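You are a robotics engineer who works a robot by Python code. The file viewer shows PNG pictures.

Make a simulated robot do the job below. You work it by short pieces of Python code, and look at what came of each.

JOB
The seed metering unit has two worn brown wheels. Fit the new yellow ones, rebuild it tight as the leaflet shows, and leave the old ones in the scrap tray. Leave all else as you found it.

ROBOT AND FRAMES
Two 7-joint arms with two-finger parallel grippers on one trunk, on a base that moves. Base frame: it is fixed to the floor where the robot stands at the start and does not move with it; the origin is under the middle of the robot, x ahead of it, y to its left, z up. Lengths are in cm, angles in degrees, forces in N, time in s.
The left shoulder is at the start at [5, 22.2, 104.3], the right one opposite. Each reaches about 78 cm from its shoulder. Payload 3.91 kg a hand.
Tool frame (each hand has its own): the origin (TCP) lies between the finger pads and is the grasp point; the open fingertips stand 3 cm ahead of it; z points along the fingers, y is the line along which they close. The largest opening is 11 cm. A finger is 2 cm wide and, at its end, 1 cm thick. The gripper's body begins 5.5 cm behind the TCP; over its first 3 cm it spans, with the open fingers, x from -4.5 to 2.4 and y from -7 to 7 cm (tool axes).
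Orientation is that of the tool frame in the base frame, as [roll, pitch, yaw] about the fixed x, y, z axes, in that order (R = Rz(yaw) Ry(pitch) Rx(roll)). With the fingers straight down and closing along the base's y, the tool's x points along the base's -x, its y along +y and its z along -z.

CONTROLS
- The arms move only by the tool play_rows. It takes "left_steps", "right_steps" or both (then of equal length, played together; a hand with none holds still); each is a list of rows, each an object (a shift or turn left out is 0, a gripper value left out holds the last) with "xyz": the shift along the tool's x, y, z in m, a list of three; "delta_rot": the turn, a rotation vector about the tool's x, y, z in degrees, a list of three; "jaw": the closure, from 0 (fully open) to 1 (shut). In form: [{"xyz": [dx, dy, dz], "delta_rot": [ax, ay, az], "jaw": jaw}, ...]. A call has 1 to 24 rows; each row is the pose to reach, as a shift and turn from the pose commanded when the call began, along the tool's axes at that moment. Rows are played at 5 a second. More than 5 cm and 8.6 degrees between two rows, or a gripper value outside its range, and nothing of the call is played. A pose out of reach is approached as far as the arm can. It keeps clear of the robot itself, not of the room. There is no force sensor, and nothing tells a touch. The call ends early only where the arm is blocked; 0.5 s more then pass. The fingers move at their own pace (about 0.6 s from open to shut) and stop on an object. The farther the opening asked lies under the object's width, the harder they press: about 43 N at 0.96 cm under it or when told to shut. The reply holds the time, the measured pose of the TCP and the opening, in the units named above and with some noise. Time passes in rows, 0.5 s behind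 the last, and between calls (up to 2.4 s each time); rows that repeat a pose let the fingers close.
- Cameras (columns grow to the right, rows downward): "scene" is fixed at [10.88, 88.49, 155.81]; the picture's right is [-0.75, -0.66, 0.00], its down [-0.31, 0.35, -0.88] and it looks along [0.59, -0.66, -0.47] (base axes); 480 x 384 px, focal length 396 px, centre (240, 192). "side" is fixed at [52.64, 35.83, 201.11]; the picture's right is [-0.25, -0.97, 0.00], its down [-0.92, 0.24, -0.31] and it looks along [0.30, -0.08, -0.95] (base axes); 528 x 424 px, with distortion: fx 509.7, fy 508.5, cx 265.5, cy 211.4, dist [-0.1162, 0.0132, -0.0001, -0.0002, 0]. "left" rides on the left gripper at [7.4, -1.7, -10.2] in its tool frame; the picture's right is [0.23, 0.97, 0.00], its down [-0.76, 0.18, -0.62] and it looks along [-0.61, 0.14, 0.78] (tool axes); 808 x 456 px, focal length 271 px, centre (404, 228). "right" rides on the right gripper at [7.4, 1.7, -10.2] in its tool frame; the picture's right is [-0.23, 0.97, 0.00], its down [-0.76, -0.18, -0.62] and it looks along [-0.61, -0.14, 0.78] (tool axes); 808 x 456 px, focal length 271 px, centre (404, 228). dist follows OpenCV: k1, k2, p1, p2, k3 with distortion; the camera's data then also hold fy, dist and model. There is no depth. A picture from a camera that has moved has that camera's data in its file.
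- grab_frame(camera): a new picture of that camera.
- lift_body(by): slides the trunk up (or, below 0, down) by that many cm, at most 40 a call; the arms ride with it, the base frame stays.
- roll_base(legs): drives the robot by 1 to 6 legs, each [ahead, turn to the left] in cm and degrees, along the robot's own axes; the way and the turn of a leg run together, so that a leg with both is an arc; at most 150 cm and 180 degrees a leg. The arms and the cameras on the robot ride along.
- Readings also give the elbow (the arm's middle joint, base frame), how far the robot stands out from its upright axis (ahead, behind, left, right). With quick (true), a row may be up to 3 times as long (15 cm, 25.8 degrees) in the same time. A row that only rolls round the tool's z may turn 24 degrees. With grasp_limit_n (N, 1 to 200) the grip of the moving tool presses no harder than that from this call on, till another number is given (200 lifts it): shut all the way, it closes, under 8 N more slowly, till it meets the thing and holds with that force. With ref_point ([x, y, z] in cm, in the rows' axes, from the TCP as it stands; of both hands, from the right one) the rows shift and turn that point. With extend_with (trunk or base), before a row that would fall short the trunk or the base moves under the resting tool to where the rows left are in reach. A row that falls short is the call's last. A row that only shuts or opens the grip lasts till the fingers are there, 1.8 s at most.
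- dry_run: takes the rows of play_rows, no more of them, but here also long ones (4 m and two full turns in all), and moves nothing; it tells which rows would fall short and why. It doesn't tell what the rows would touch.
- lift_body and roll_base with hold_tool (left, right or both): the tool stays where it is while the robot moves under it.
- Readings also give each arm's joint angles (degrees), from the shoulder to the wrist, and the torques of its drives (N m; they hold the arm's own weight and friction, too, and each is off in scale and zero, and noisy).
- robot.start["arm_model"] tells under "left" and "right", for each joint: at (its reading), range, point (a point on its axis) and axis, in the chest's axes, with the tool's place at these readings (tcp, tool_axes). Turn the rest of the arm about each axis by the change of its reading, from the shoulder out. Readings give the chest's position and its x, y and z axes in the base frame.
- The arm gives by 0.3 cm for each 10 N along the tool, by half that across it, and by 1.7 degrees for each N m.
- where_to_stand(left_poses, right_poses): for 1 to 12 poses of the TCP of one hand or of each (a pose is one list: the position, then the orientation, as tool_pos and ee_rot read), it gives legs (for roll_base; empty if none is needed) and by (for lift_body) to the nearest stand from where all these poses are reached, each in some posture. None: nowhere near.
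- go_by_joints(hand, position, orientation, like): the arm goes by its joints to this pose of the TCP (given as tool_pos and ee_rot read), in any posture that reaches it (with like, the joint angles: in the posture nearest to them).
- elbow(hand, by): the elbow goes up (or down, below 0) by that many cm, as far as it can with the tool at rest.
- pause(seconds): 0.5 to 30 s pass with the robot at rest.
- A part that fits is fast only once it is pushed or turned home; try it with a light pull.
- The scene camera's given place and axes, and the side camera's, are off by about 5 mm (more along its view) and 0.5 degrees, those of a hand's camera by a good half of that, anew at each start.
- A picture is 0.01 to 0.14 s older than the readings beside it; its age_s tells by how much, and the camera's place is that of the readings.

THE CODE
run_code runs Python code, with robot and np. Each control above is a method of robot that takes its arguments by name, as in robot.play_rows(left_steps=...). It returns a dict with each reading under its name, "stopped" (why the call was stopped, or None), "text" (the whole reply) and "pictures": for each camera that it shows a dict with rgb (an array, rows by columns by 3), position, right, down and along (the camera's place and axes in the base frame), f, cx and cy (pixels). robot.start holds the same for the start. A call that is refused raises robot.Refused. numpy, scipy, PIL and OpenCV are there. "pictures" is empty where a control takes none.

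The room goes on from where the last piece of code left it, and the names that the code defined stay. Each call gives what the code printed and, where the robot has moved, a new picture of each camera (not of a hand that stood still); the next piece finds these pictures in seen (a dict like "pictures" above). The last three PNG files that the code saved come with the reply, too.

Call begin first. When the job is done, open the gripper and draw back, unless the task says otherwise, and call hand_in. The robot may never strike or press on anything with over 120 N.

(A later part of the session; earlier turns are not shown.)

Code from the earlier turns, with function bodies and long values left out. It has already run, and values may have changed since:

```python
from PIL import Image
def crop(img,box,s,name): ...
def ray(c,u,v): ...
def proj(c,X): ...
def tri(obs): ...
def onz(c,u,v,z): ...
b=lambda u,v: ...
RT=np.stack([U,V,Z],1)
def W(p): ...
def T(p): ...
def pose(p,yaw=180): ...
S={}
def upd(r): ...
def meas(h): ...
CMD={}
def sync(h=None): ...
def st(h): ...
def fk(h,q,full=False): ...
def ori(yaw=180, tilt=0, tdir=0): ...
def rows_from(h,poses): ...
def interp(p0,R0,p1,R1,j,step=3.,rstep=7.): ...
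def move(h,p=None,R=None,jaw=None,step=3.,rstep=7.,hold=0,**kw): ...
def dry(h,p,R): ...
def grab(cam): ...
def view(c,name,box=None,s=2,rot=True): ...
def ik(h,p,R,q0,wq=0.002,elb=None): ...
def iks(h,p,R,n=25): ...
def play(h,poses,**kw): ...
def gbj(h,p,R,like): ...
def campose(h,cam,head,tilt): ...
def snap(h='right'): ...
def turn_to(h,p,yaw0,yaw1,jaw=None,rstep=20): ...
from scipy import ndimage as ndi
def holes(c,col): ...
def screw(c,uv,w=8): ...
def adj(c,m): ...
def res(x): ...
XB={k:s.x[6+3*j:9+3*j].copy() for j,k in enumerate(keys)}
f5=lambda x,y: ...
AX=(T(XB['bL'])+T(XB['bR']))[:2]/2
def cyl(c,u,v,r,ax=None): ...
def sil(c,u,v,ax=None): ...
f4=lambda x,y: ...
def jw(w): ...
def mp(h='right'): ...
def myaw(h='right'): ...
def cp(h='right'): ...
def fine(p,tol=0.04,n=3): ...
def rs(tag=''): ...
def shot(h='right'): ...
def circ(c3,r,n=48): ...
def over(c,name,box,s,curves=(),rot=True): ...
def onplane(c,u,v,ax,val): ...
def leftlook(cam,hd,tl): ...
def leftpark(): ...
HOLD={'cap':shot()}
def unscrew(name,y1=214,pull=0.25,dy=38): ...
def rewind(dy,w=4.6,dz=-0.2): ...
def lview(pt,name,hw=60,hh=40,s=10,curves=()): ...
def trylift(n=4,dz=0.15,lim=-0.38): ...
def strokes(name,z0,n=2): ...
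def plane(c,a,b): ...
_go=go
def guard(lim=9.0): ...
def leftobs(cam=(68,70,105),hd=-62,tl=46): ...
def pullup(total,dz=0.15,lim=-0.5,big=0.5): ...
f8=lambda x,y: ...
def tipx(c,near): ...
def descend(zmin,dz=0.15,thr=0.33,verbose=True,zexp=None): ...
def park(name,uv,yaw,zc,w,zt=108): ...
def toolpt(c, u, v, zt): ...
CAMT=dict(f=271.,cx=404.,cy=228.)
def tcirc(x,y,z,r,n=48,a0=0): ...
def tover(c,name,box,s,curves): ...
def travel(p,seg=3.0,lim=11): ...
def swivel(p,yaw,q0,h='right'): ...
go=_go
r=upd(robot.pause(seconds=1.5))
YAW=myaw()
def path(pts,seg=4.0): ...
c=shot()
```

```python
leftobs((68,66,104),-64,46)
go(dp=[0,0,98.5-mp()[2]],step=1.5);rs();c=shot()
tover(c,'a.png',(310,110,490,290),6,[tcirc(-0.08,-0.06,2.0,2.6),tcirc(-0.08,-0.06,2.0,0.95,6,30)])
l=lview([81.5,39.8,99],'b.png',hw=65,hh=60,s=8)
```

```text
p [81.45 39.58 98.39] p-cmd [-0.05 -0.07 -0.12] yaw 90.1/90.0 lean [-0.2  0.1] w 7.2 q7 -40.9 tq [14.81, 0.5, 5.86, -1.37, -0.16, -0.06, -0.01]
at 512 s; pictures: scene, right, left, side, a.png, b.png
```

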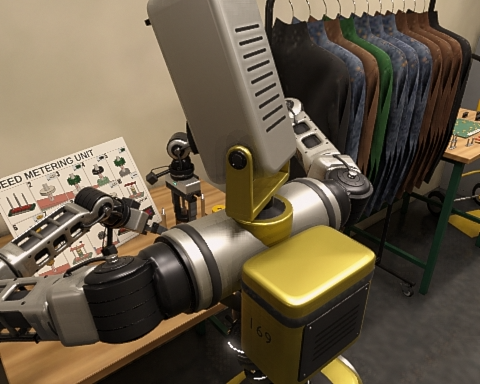

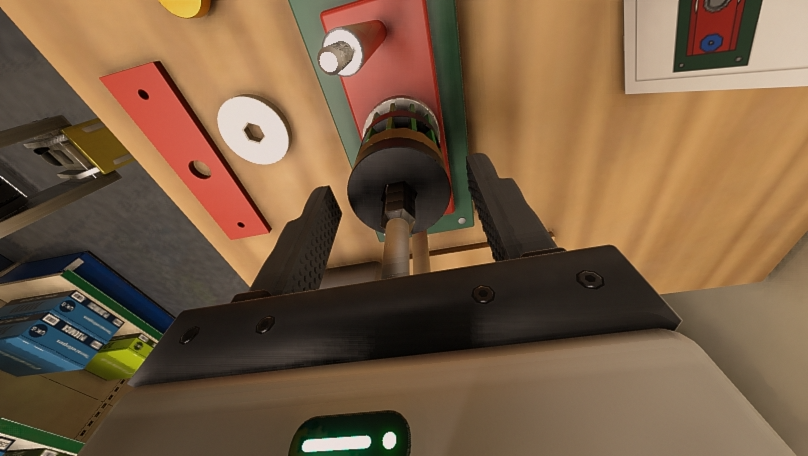

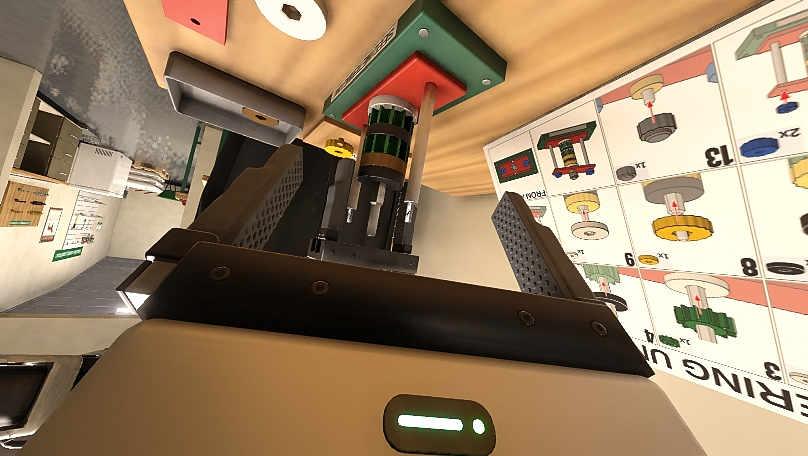

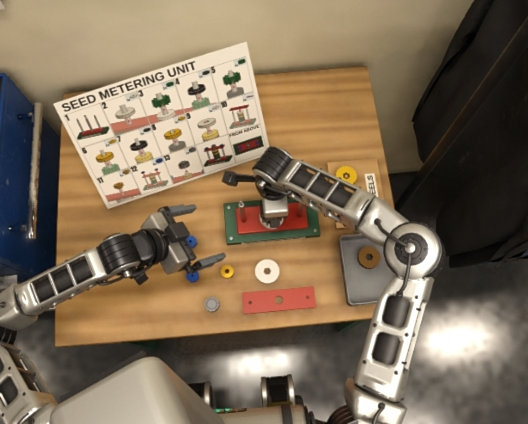

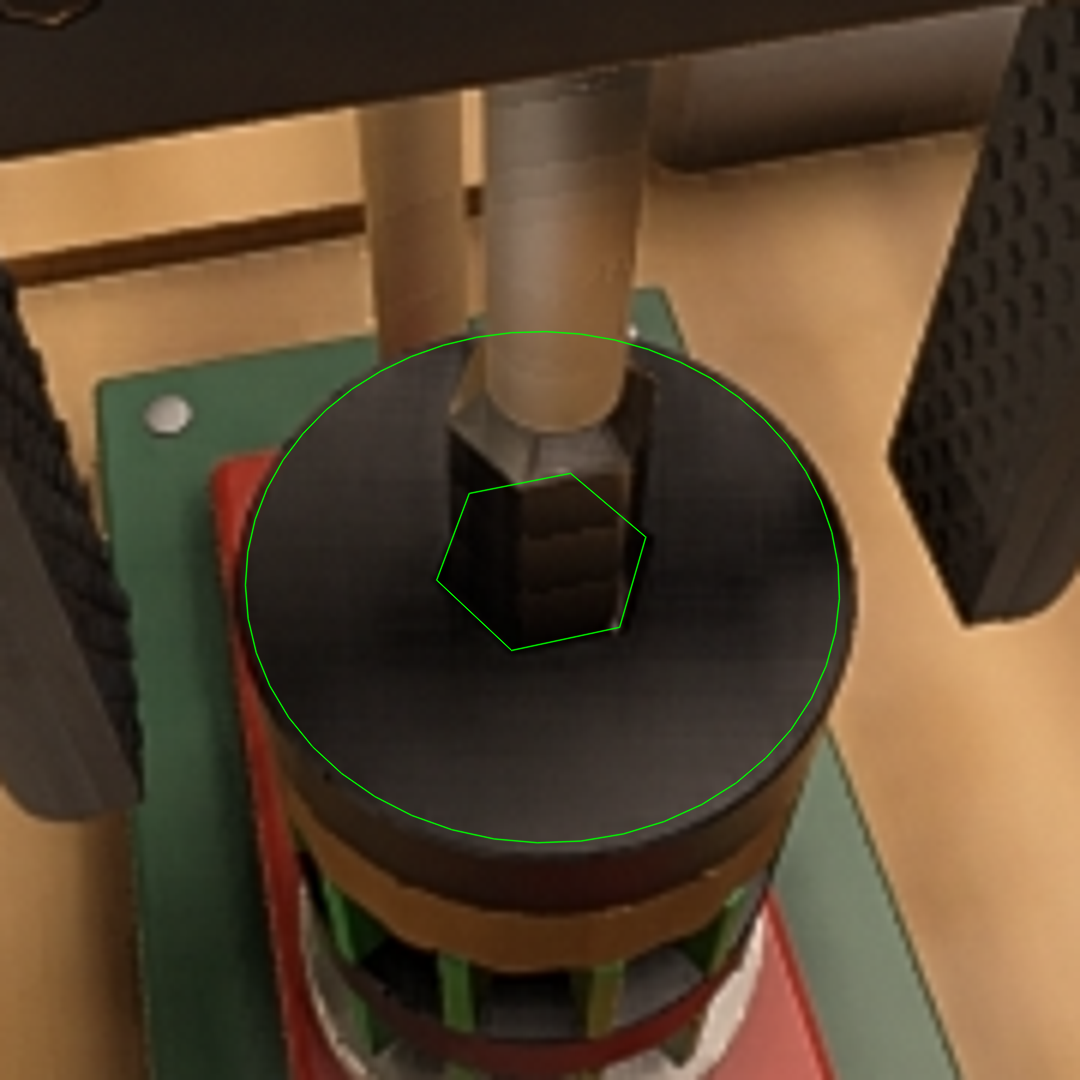

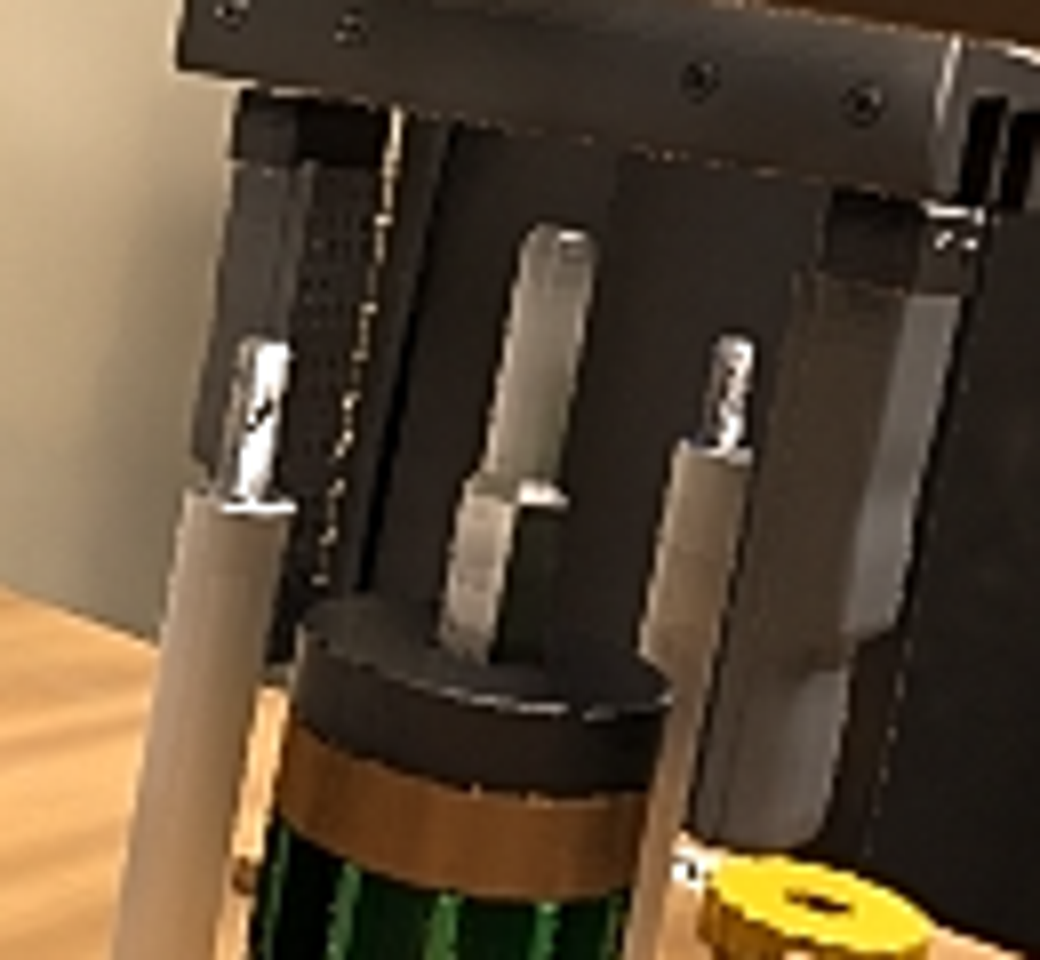

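```python
go(dp=[0,0,0.28],hold=1);rs();go(w=0,grasp_limit_n=25);rs('grip');HOLD['black0']=shot()
ok=pullup(3.0,big=0.6);HOLD['black1']=shot()
if ok: ok=pullup(4.6,big=1.0)
rs();HOLD['black2']=shot()
Image.fromarray(np.hstack([tover(HOLD[k],None,(335,130,465,280),5,[tcirc(-0.08,-0.06,2.0,2.6),tcirc(-0.08,-0.06,2.0,0.95,6,30)]) for k in ('black0','black1','black2')])).save('a.png')
l=lview([81.5,39.8,99],'b.png',hw=65,hh=60,s=7)
```

```text
p [81.57 39.63 98.74] p-cmd [ 0.07 -0.02 -0.05] yaw 90.1/90.0 lean [-0.1  0.1] w 7.2 q7 -40.9 tq [15.24, 0.14, 6.18, -1.35, -0.02, 0.08, -0.02]
grip p [81.59 39.61 98.75] p-cmd [ 0.09 -0.04 -0.04] yaw 90.1/90.0 lean [-0.1  0.1] w 5.08 q7 -40.9 tq [14.11, -0.31, 6.31, -1.83, -0.02, 0.04, -0.09]
up [(98.92, 0.02), (99.01, -0.04), (99.17, -0.03), (99.85, 0.05), (100.42, 0.02), (101.07, 0.07), (101.64, 0.04), (102.05, -0.15)]
up [(102.36, 0.16), (102.52, 0.17), (103.55, 0.2), (104.53, 0.18), (105.48, 0.13), (106.5, 0.15), (107.47, 0.12)]
 p [ 81.6   39.6  107.47] p-cmd [ 0.1  -0.04 -0.07] yaw 90.1/90.0 lean [-0.   0.1] w 5.07 q7 -43.0 tq [14.73, -0.61, 6.28, -2.3, -0.07, 0.08, 0.01]
at 522 s; pictures: scene, right, side, a.png, b.png
```

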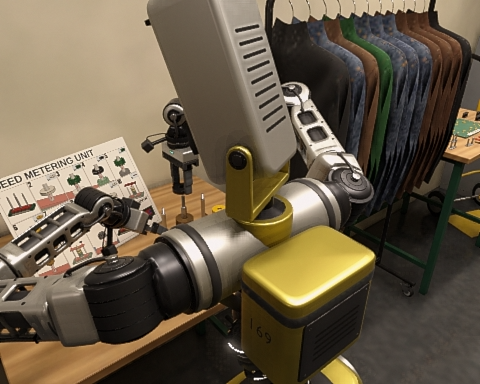

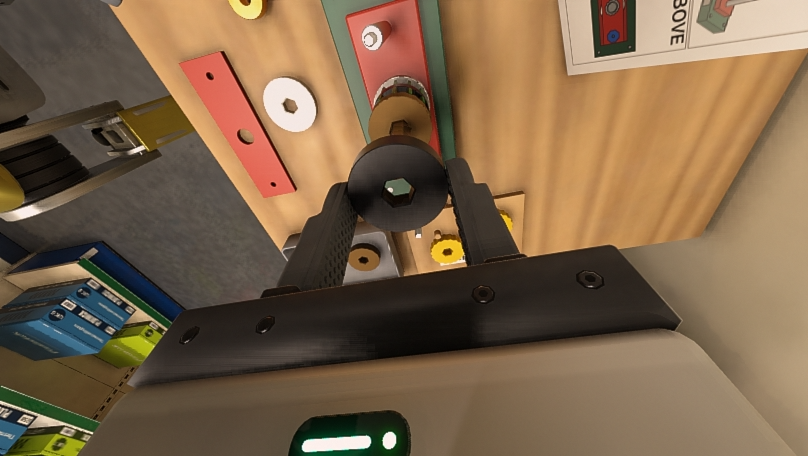

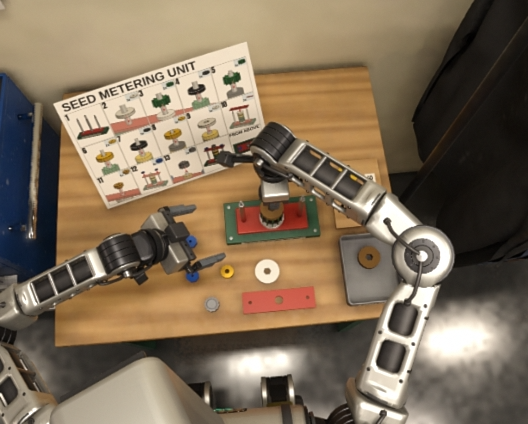

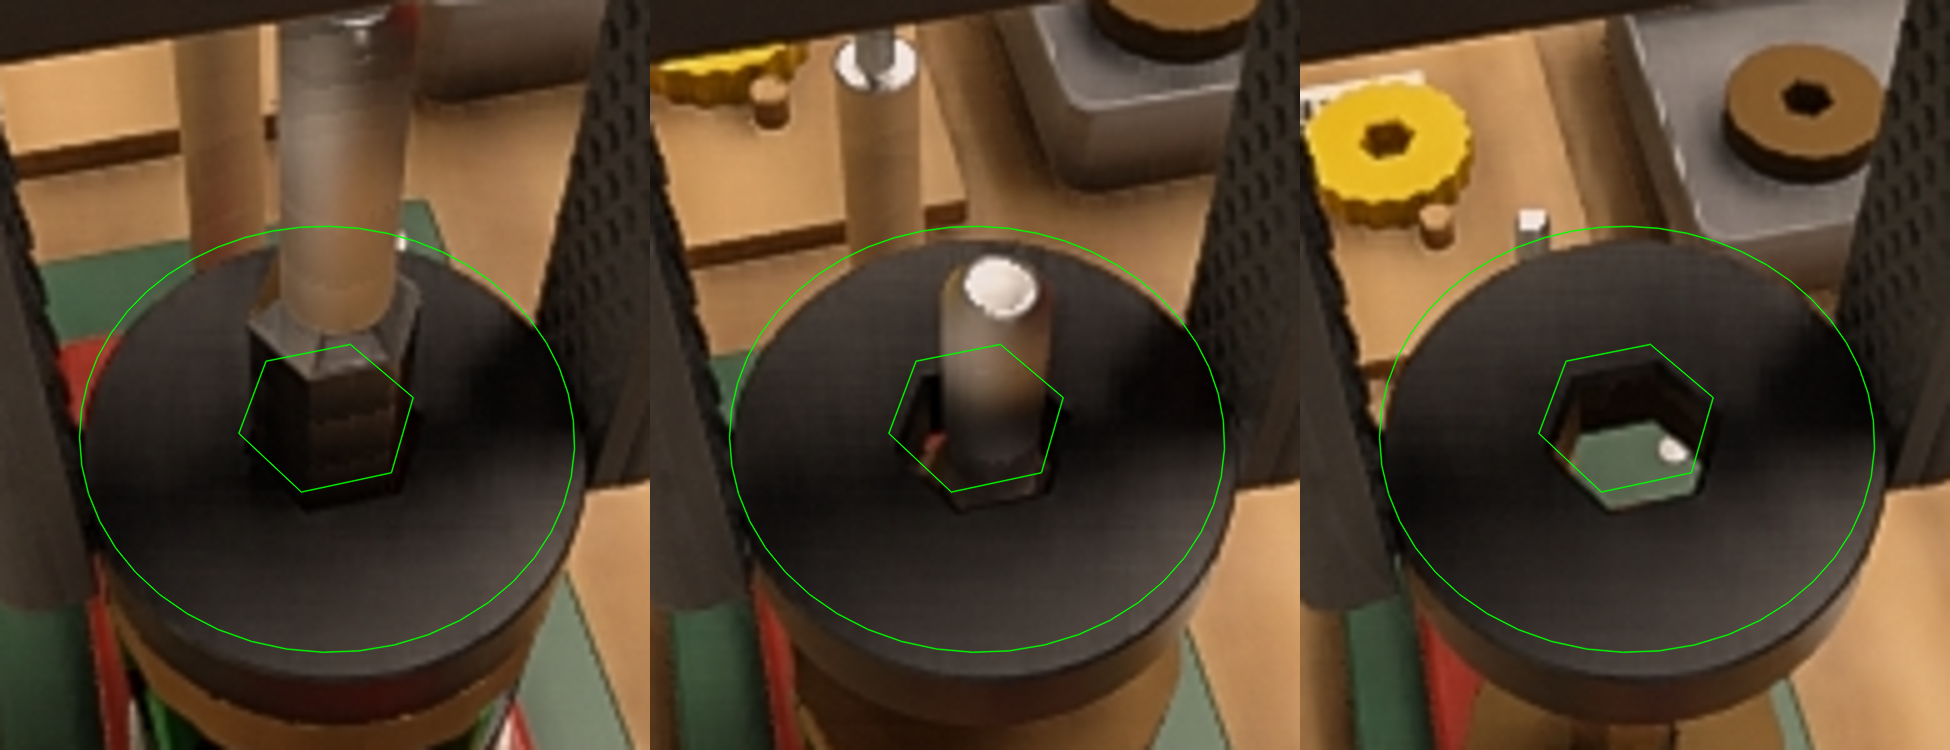

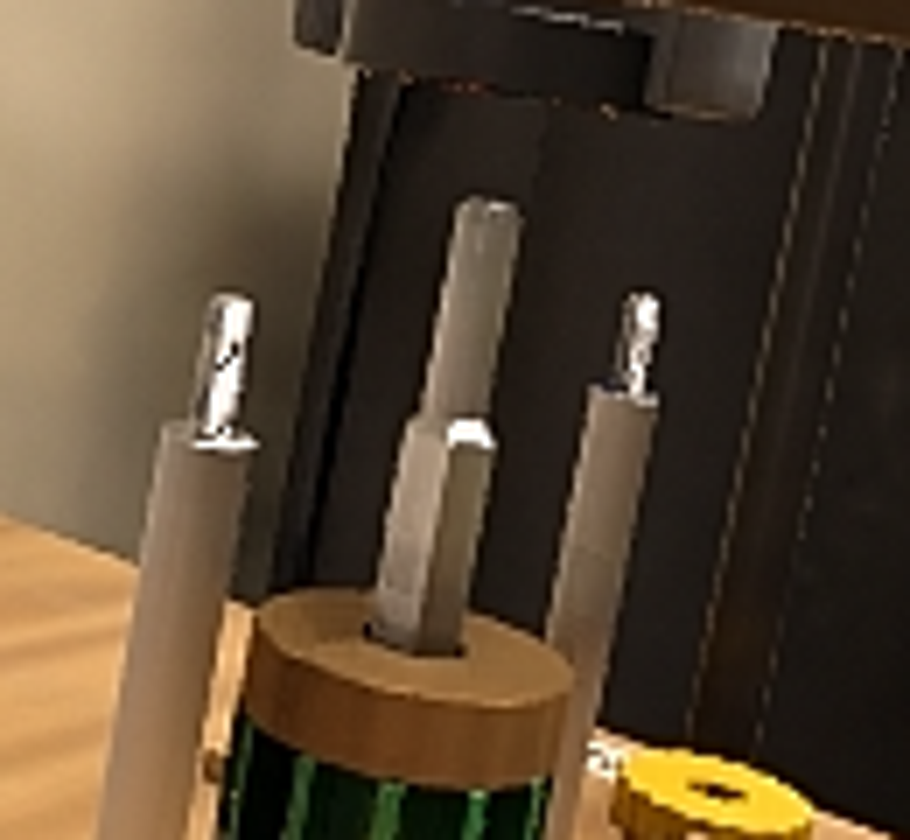

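```python
c1=park('black',(69.5,32.5),180,88.3,6.8);print(T(S['right_elbow']))
go([*AX,108],w=7.2);go(yaw=90);go([AX[0]+0.05,AX[1]-0.15,104]);
go(dp=[0,0,98.2-mp()[2]],step=1.5);go(dp=[0,0,97.45-mp()[2]],step=0.4);rs();c=shot()
tover(c,'a.png',(310,110,490,290),5,[tcirc(-0.08,-0.06,2.1,2.6),tcirc(-0.08,-0.06,2.1,0.95,6,30)])
l=lview([81.5,39.8,99],'b.png',hw=65,hh=60,s=8);over(c1,'c.png',(300,70,500,260),3)
```

```text
contact at [69.6  32.4  88.21] [88.88 88.56 88.51 88.38 88.24 88.21 88.21 88.21]
[ 52.84   8.57 127.43]
 p [81.57 39.74 97.53] p-cmd [ 0.02  0.09 -0.11] yaw 90.0/90.0 lean [-0.  -0.1] w 7.19 q7 -40.5 tq [14.63, -0.63, 6.38, -1.54, 0.03, 0.1, -0.08]
at 540 s; pictures: scene, right, side, a.png, b.png, c.png
```

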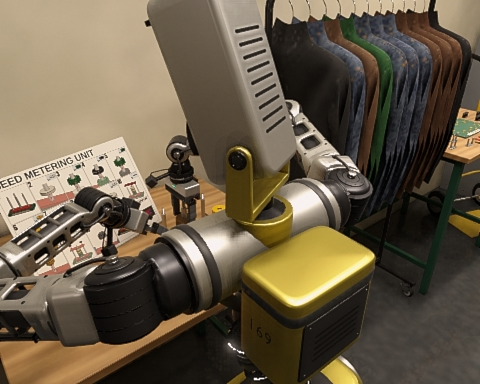

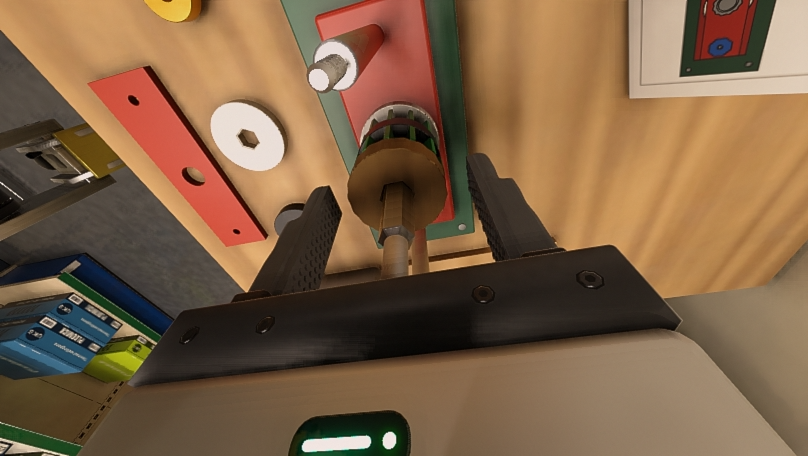

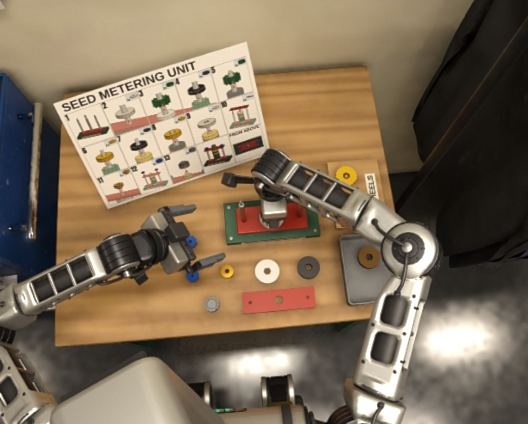

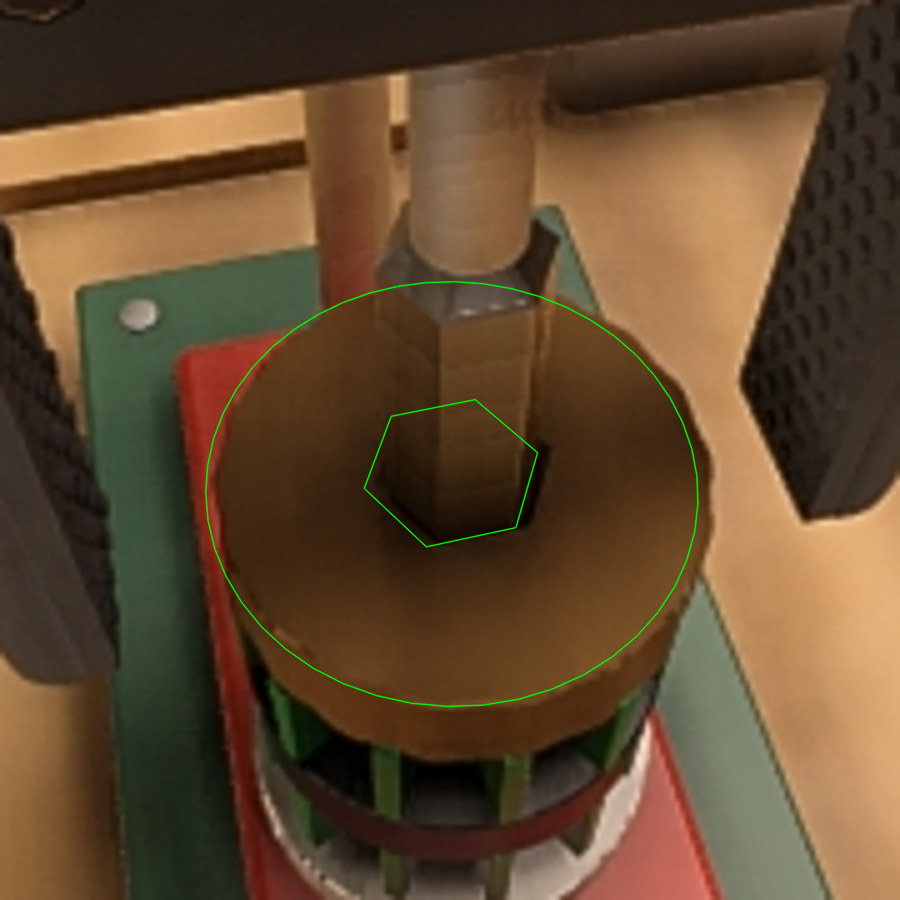

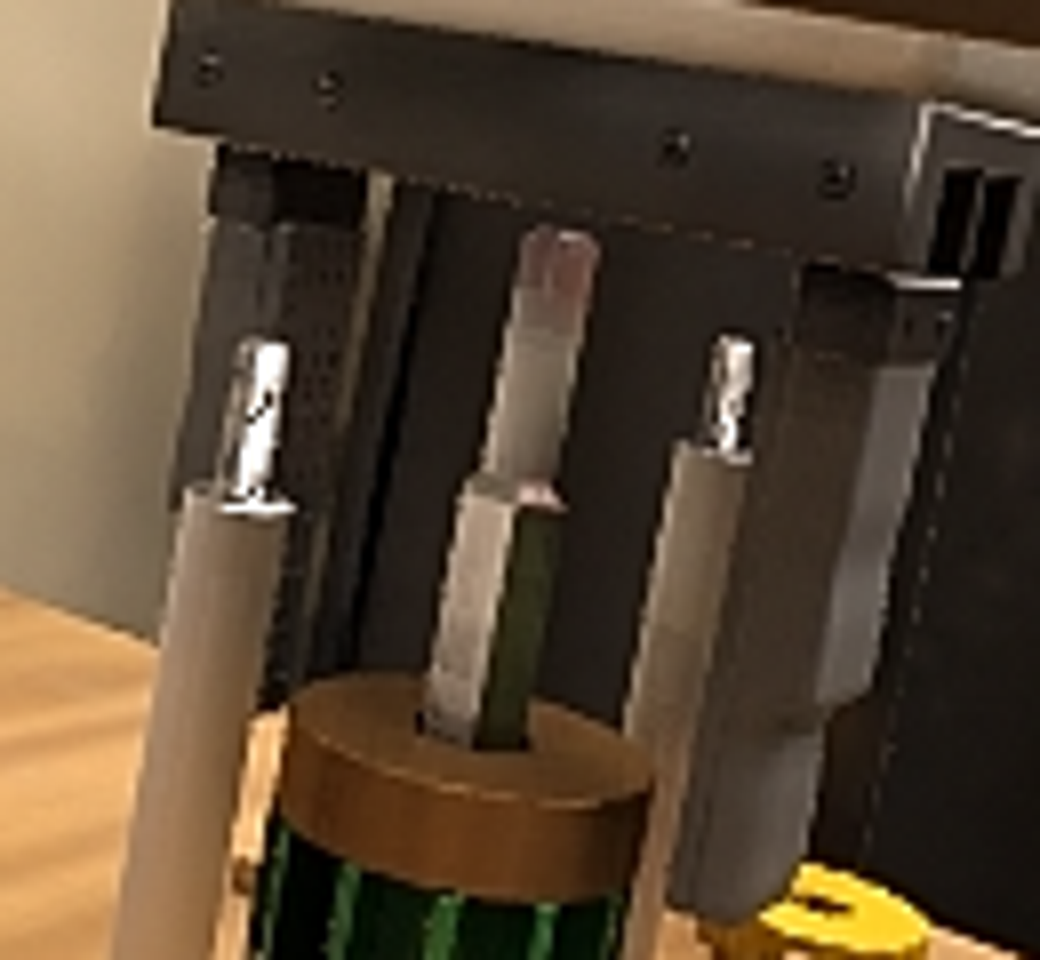

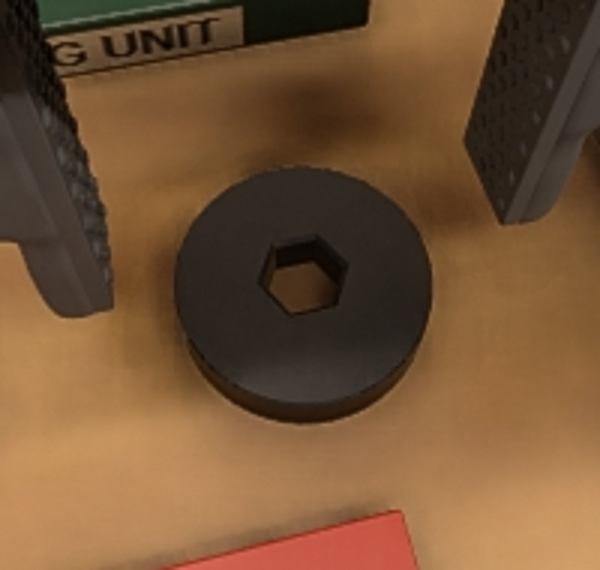

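```python
go(w=0,grasp_limit_n=25);rs('grip');HOLD['br2_0']=shot()
ok=pullup(4.4,big=0.6);HOLD['br2_1']=shot()
if ok: ok=pullup(4.6,big=1.0)
assert ok
rs();l=lview([81.5,39.8,97],'b.png',hw=65,hh=70,s=7);HOLD['br2_2']=shot()
go([*cp()[:2],108]);go(yaw=180)
path([[71,36,107],[64,30,100],[63.8,18.3,96]]);rs()
c=shot();over(c,'a.png',(150,0,650,280),2,[circ([63.8,18.2,85.1],2.6)])
```

```text
grip p [81.53 39.75 97.56] p-cmd [-0.02  0.11 -0.08] yaw 90.0/90.0 lean [-0.  -0.1] w 5.13 q7 -40.5 tq [14.96, 0.63, 6.07, -0.99, -0.09, 0.11, 0.0]
up [(97.67, -0.04), (97.79, -0.07), (98.03, 0.02), (98.61, -0.0), (99.23, 0.02), (99.71, -0.1), (100.47, 0.06), (101.05, 0.04), (101.44, -0.17), (102.17, -0.04)]
up [(102.41, 0.09), (102.56, 0.09), (102.56, -0.06), (102.79, 0.02), (103.94, 0.17), (104.87, 0.1), (106.02, 0.25), (107.03, 0.26)]
 p [ 81.64  39.62 107.03] p-cmd [ 0.09 -0.03  0.14] yaw 90.0/90.0 lean [ 0.  -0.1] w 5.09 q7 -42.9 tq [15.15, -0.62, 6.62, -2.1, -0.03, 0.17, -0.15]
min rack gap 14.0 elbow [ 40.     2.12 119.82]
 p [63.86 18.17 96.14] p-cmd [ 0.06 -0.13  0.14] yaw 179.9/180.0 lean [-0.  -0.1] w 5.09 q7 -141.7 tq [6.58, -2.93, 6.04, 0.67, -0.16, 0.05, 0.01]
at 561 s; pictures: scene, right, side, b.png, a.png
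```

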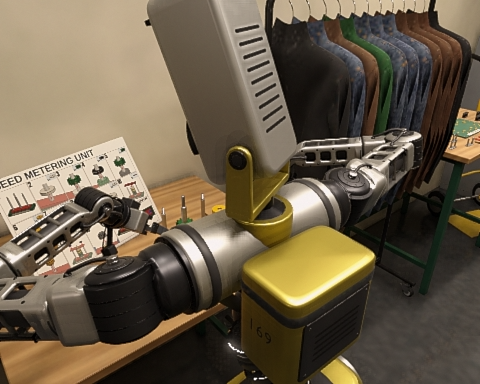

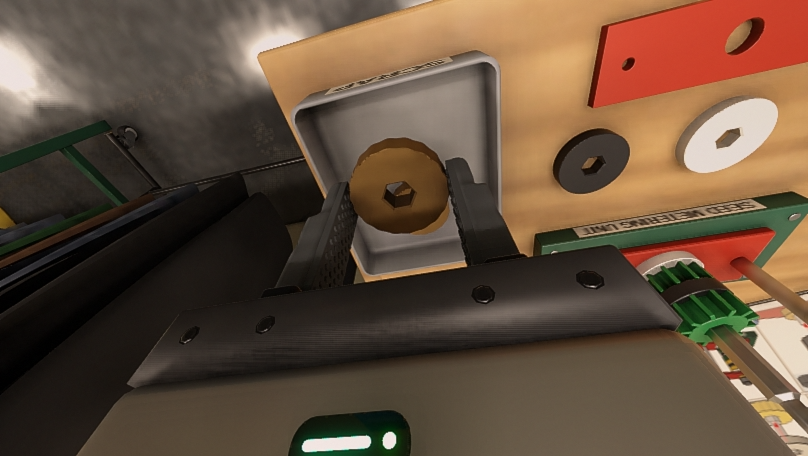

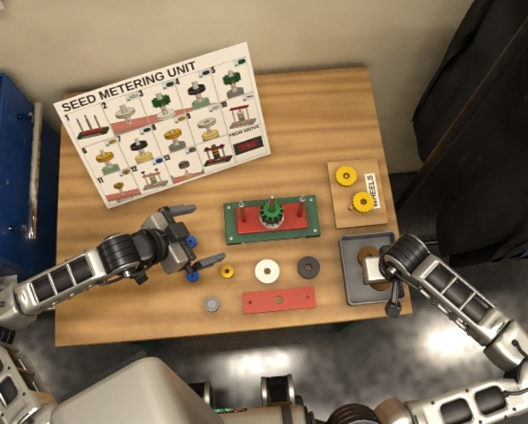

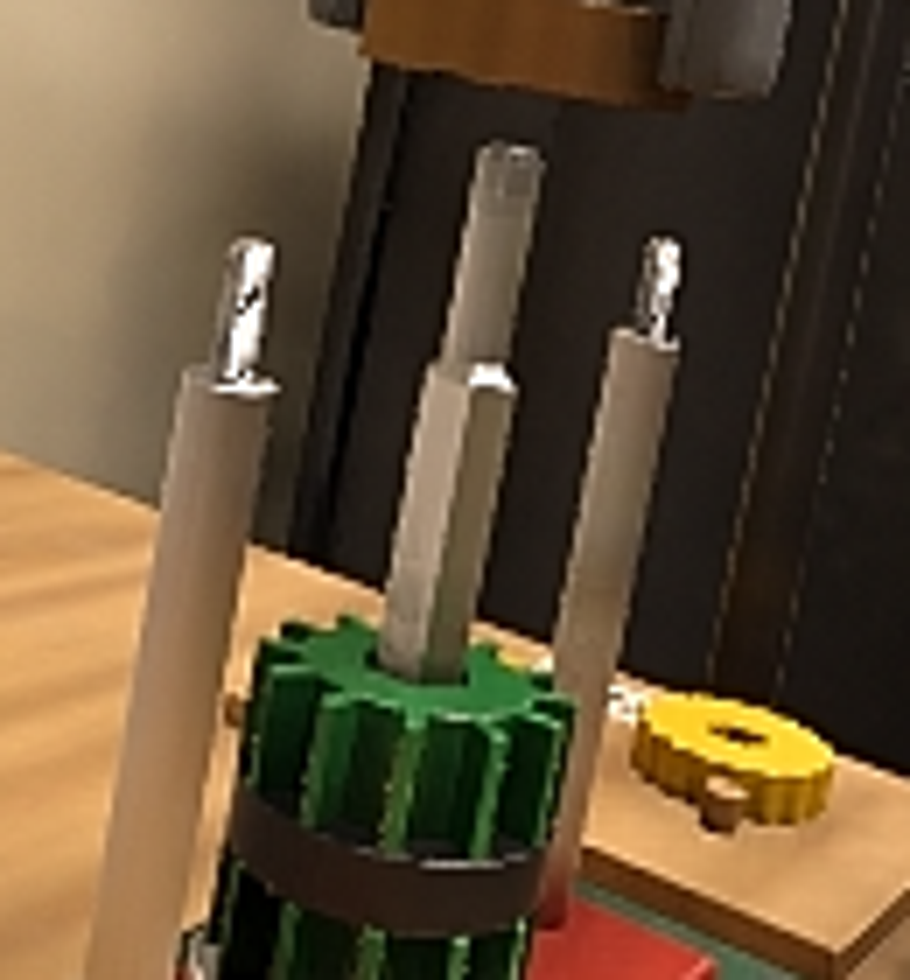

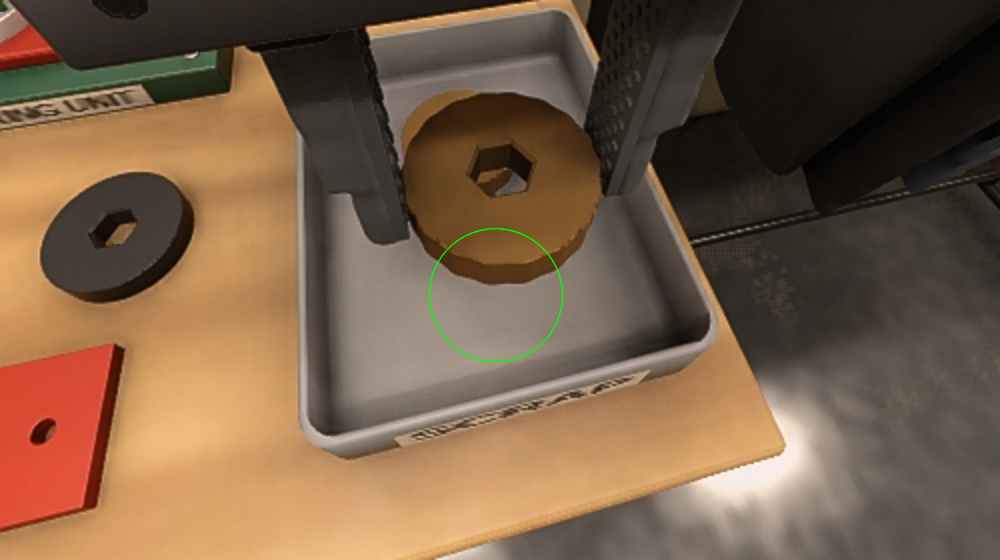

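```python
go([63.8,18.2,89.2],step=1.5);assert descend(87.6)
go(w=6.2,hold=2);go(dp=[0,0,3],step=1.5);go([64,18.3,96]);c=shot();over(c,'c.png',(150,0,650,280),2)
Y1=T(XB['y1']);Y2=T(XB['y2'])
path([[74,18,96],[Y2[0],Y2[1],95]],seg=3);go(w=7.0);rs();cy=shot()
over(cy,'a.png',(310,70,500,260),7,[circ([*Y2[:2],86.8],2.6),circ([*Y1[:2],86.8],2.6)])
```

```text
contact at [63.79 18.21 88.71] [89.17 88.84 88.91 88.73 88.72 88.71 88.71]
min rack gap 13.3 elbow [ 55.96  10.22 120.75]
 p [83.24 17.02 94.9 ] p-cmd [-0.08 -0.13 -0.1 ] yaw 179.9/180.0 lean [-0.2  0. ] w 6.98 q7 -161.4 tq [13.89, -0.3, 5.8, -0.45, -0.13, 0.06, -0.02]
at 575 s; pictures: scene, right, side, c.png, a.png
```

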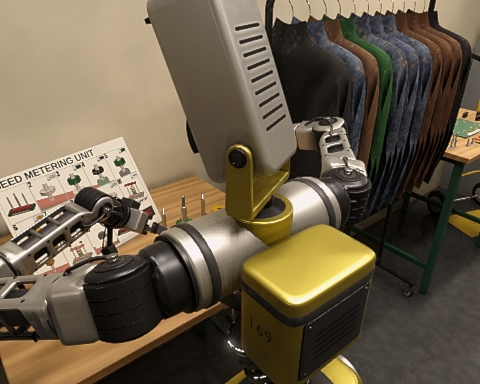

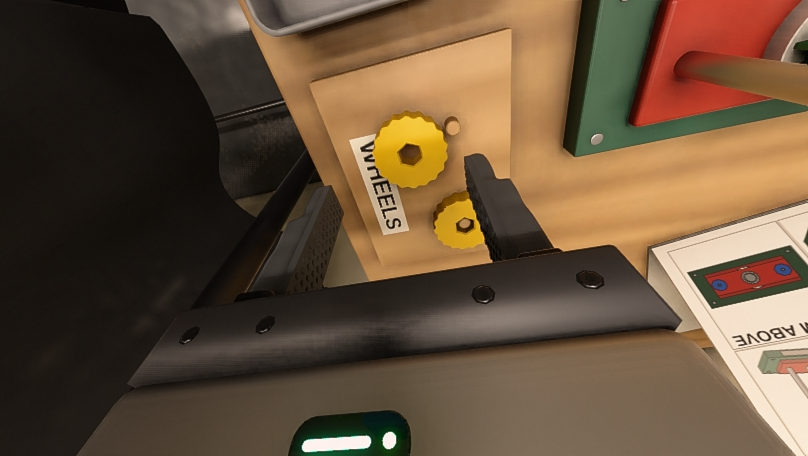

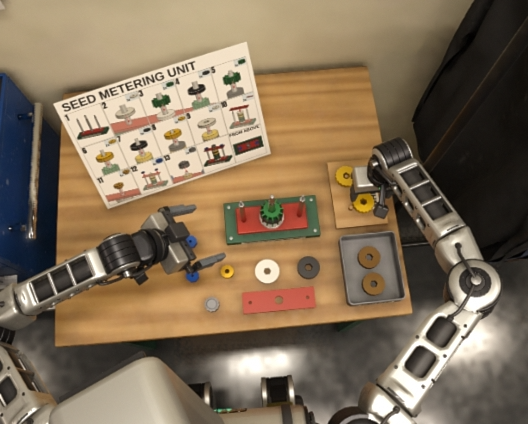

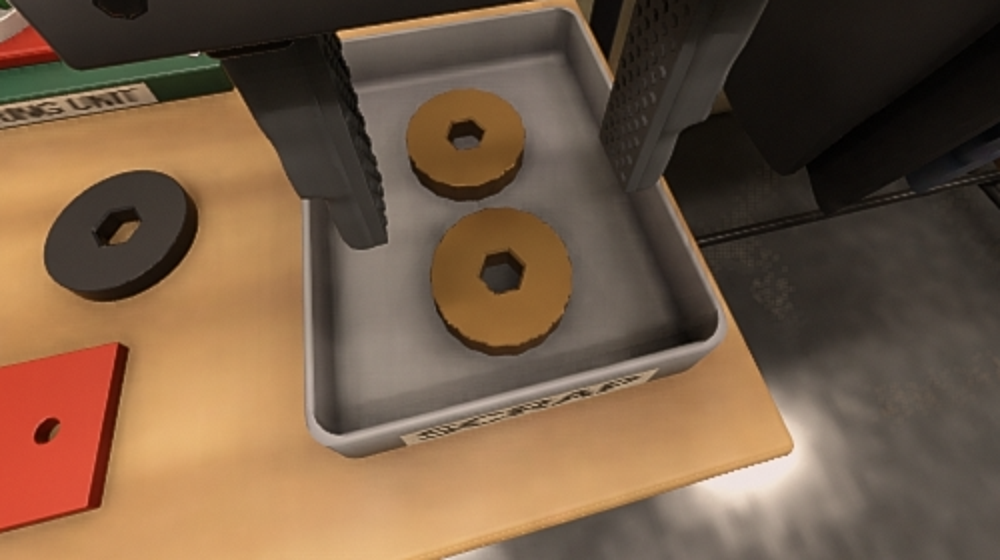

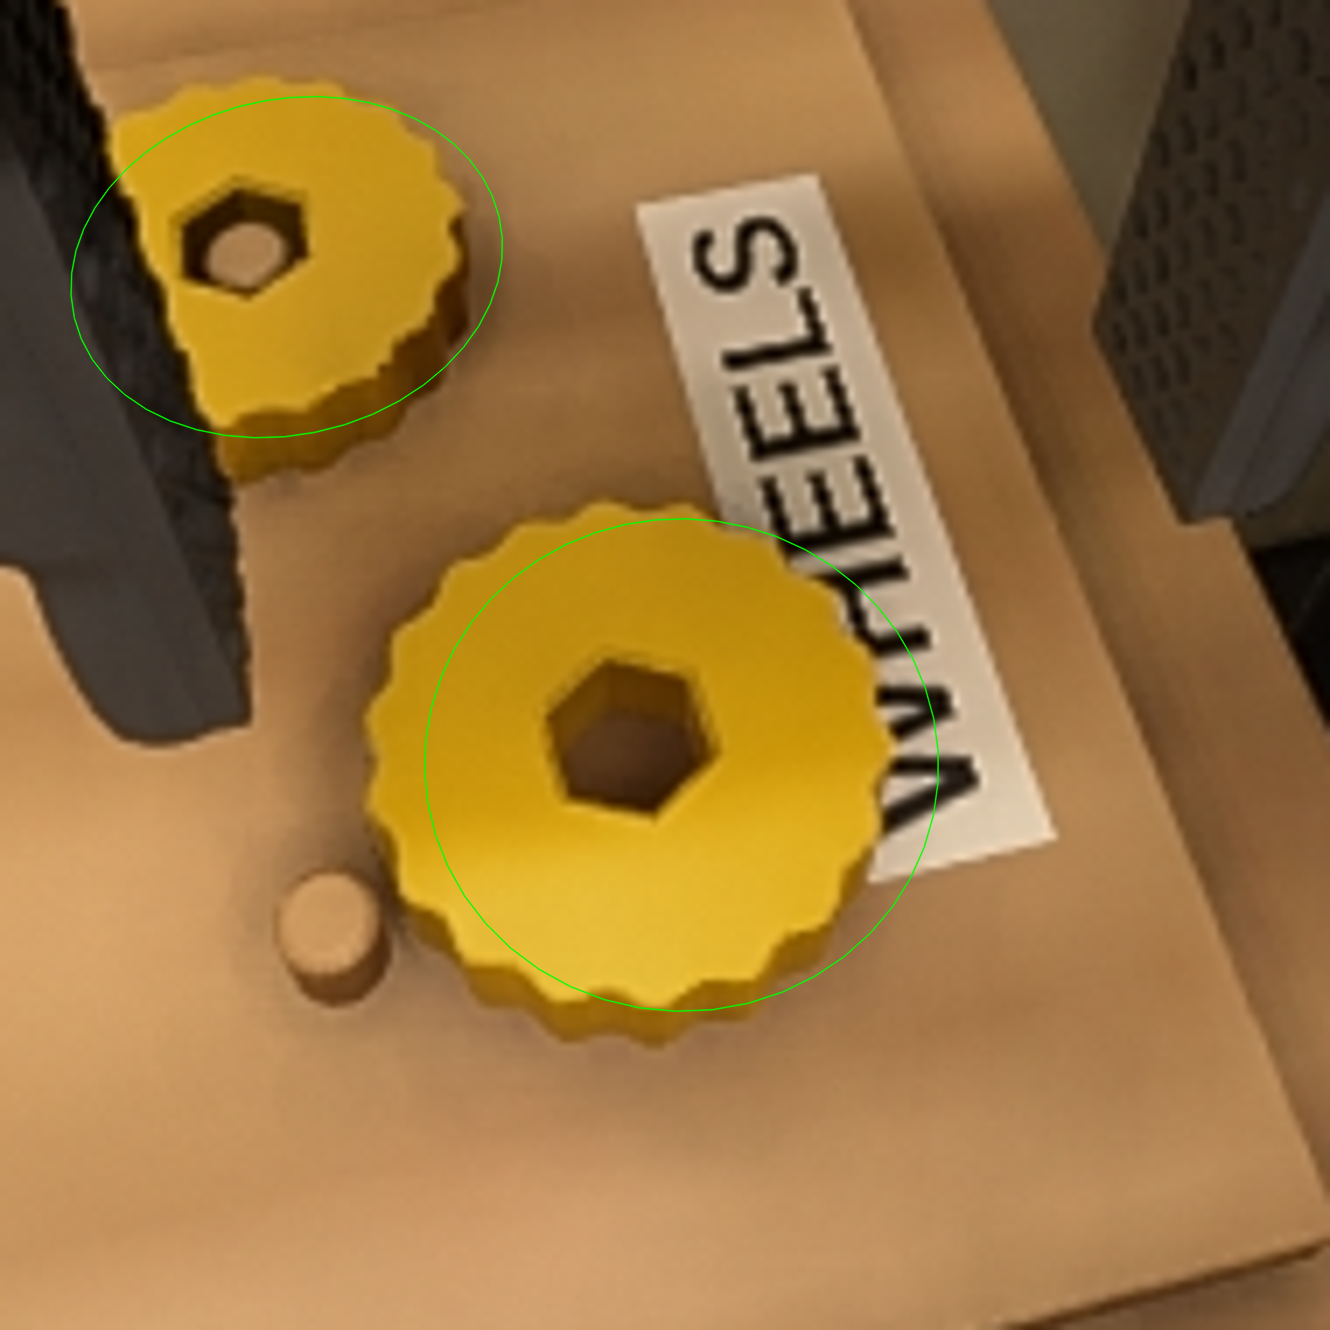

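```python
def tc(c):
    d=dict(CAMT);d['rgb']=c['rgb'];return d
def edge_score(img,cam,P3,N3,d=0.05,sign=None):
    a=proj(cam,P3-N3*d)-.5;b_=proj(cam,P3+N3*d)-.5
    s=lambda uv:np.stack([ndi.map_coordinates(img[...,k],[uv[:,1],uv[:,0]],order=1,mode='nearest') for k in range(3)],1)
    df=s(b_)-s(a)
    return np.sqrt(np.linalg.norm(df,axis=1)+1e-6) if sign is None else sign*df.sum(1)
def hexpts(x,y,z,r,a0,n=8):
    P3=[];N3=[]
    for k in range(6):
        a=np.radians(a0+60*k);b_=np.radians(a0+60*k+60);m=(a+b_)/2
        for t in np.linspace(.12,.88,n):
            P3.append([x+r*((1-t)*np.cos(a)+t*np.cos(b_)),y+r*((1-t)*np.sin(a)+t*np.sin(b_)),z]);N3.append([np.cos(m),np.sin(m),0])
    return np.array(P3),np.array(N3)
from scipy.optimize import minimize
def fithex(c,z,x0=0,y0=0,span=0.7,r0=0.93,sign=None):
    img=ndi.gaussian_filter(c['rgb'].astype(float),(0.6,0.6,0));best=[]
    f=lambda p:-edge_score(img,CAMT,*hexpts(p[0],p[1],z,p[2],p[3]*50),sign=sign).mean()
    for x in np.arange(x0-span,x0+span+.01,0.1):
        for y in np.arange(y0-span,y0+span+.01,0.1):
            for a in range(0,60,10): best.append((f([x,y,r0,a/50]),x,y,a))
    best.sort();out=[]
    for _,x,y,a in best[:4]:
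        p0=np.array([x,y,r0,a/50]);s=minimize(f,p0,method='Nelder-Mead',options=dict(initial_simplex=np.vstack([p0,p0+np.eye(4)*0.04]),xatol=.002,fatol=1e-3));out.append((s.fun,s.x))
    out.sort(key=lambda o:o[0]);p=out[0][1];return np.array([p[0],p[1],p[2],(p[3]*50)%60])
def t2T(c,pt): return T(c['tp']+c['tR']@np.array(pt))
z=mp()[2]-86.8;h=fithex(cy,z,0,0.4,sign=1);print(h,t2T(cy,[h[0],h[1],z]),'hex heading',(myaw()-h[3])%60)
tover(cy,'a.png',(360,100,470,200),8,[tcirc(h[0],h[1],z,h[2],6,h[3]),tcirc(h[0],h[1],z,2.65)])
f7=lambda x,y:(500-x/7,260-y/7)
print('peg',onplane(cy,*f7(328,922),2,86.6),'y1',onplane(cy,*f7(243,238),2,86.8))
```

```text
[-0.5   0.52  0.89 56.73] [83.71 17.54 86.8 ] hex heading 3.169094706607538
peg [82.46 20.88 86.6 ] y1 [90.89 20.82 86.8 ]
at 575 s; pictures: a.png
```

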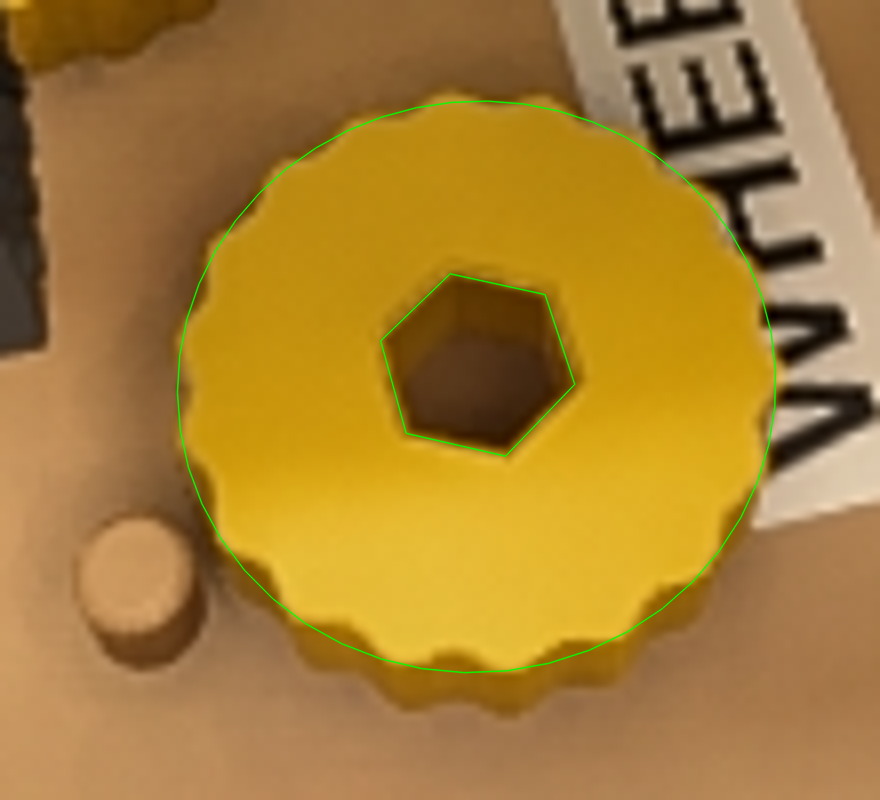

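```python
def tmove(dx,dy,dz=0):
    R=RT.T@CMD['right'][1];d=R@np.array([dx,dy,0.]);go(dp=[d[0],d[1],dz],hold=1)
go(dp=[0.45,0.5,0]);go(yaw=143);go(dp=[0,0,91.5-mp()[2]],step=1.5);rs()
c=shot();z=mp()[2]-86.8;h=fithex(c,z,0,0,sign=1);print(h,t2T(c,[h[0],h[1],z]),'hex heading',(myaw()-h[3])%60)
tover(c,'a.png',(310,90,490,250),6,[tcirc(h[0],h[1],z,h[2],6,h[3]),tcirc(h[0],h[1],z,2.65)])
```

```text
p [83.97 17.79 91.54] p-cmd [ 0.21  0.13 -0.1 ] yaw 143.0/143.0 lean [-0.1 -0. ] w 6.98 q7 -125.4 tq [13.95, 0.41, 5.95, -1.05, -0.16, -0.06, 0.04]
[ 0.1  -0.38  0.88 18.74] [83.66 17.54 86.8 ] hex heading 4.259845053115555
at 577 s; pictures: scene, right, side, a.png
```

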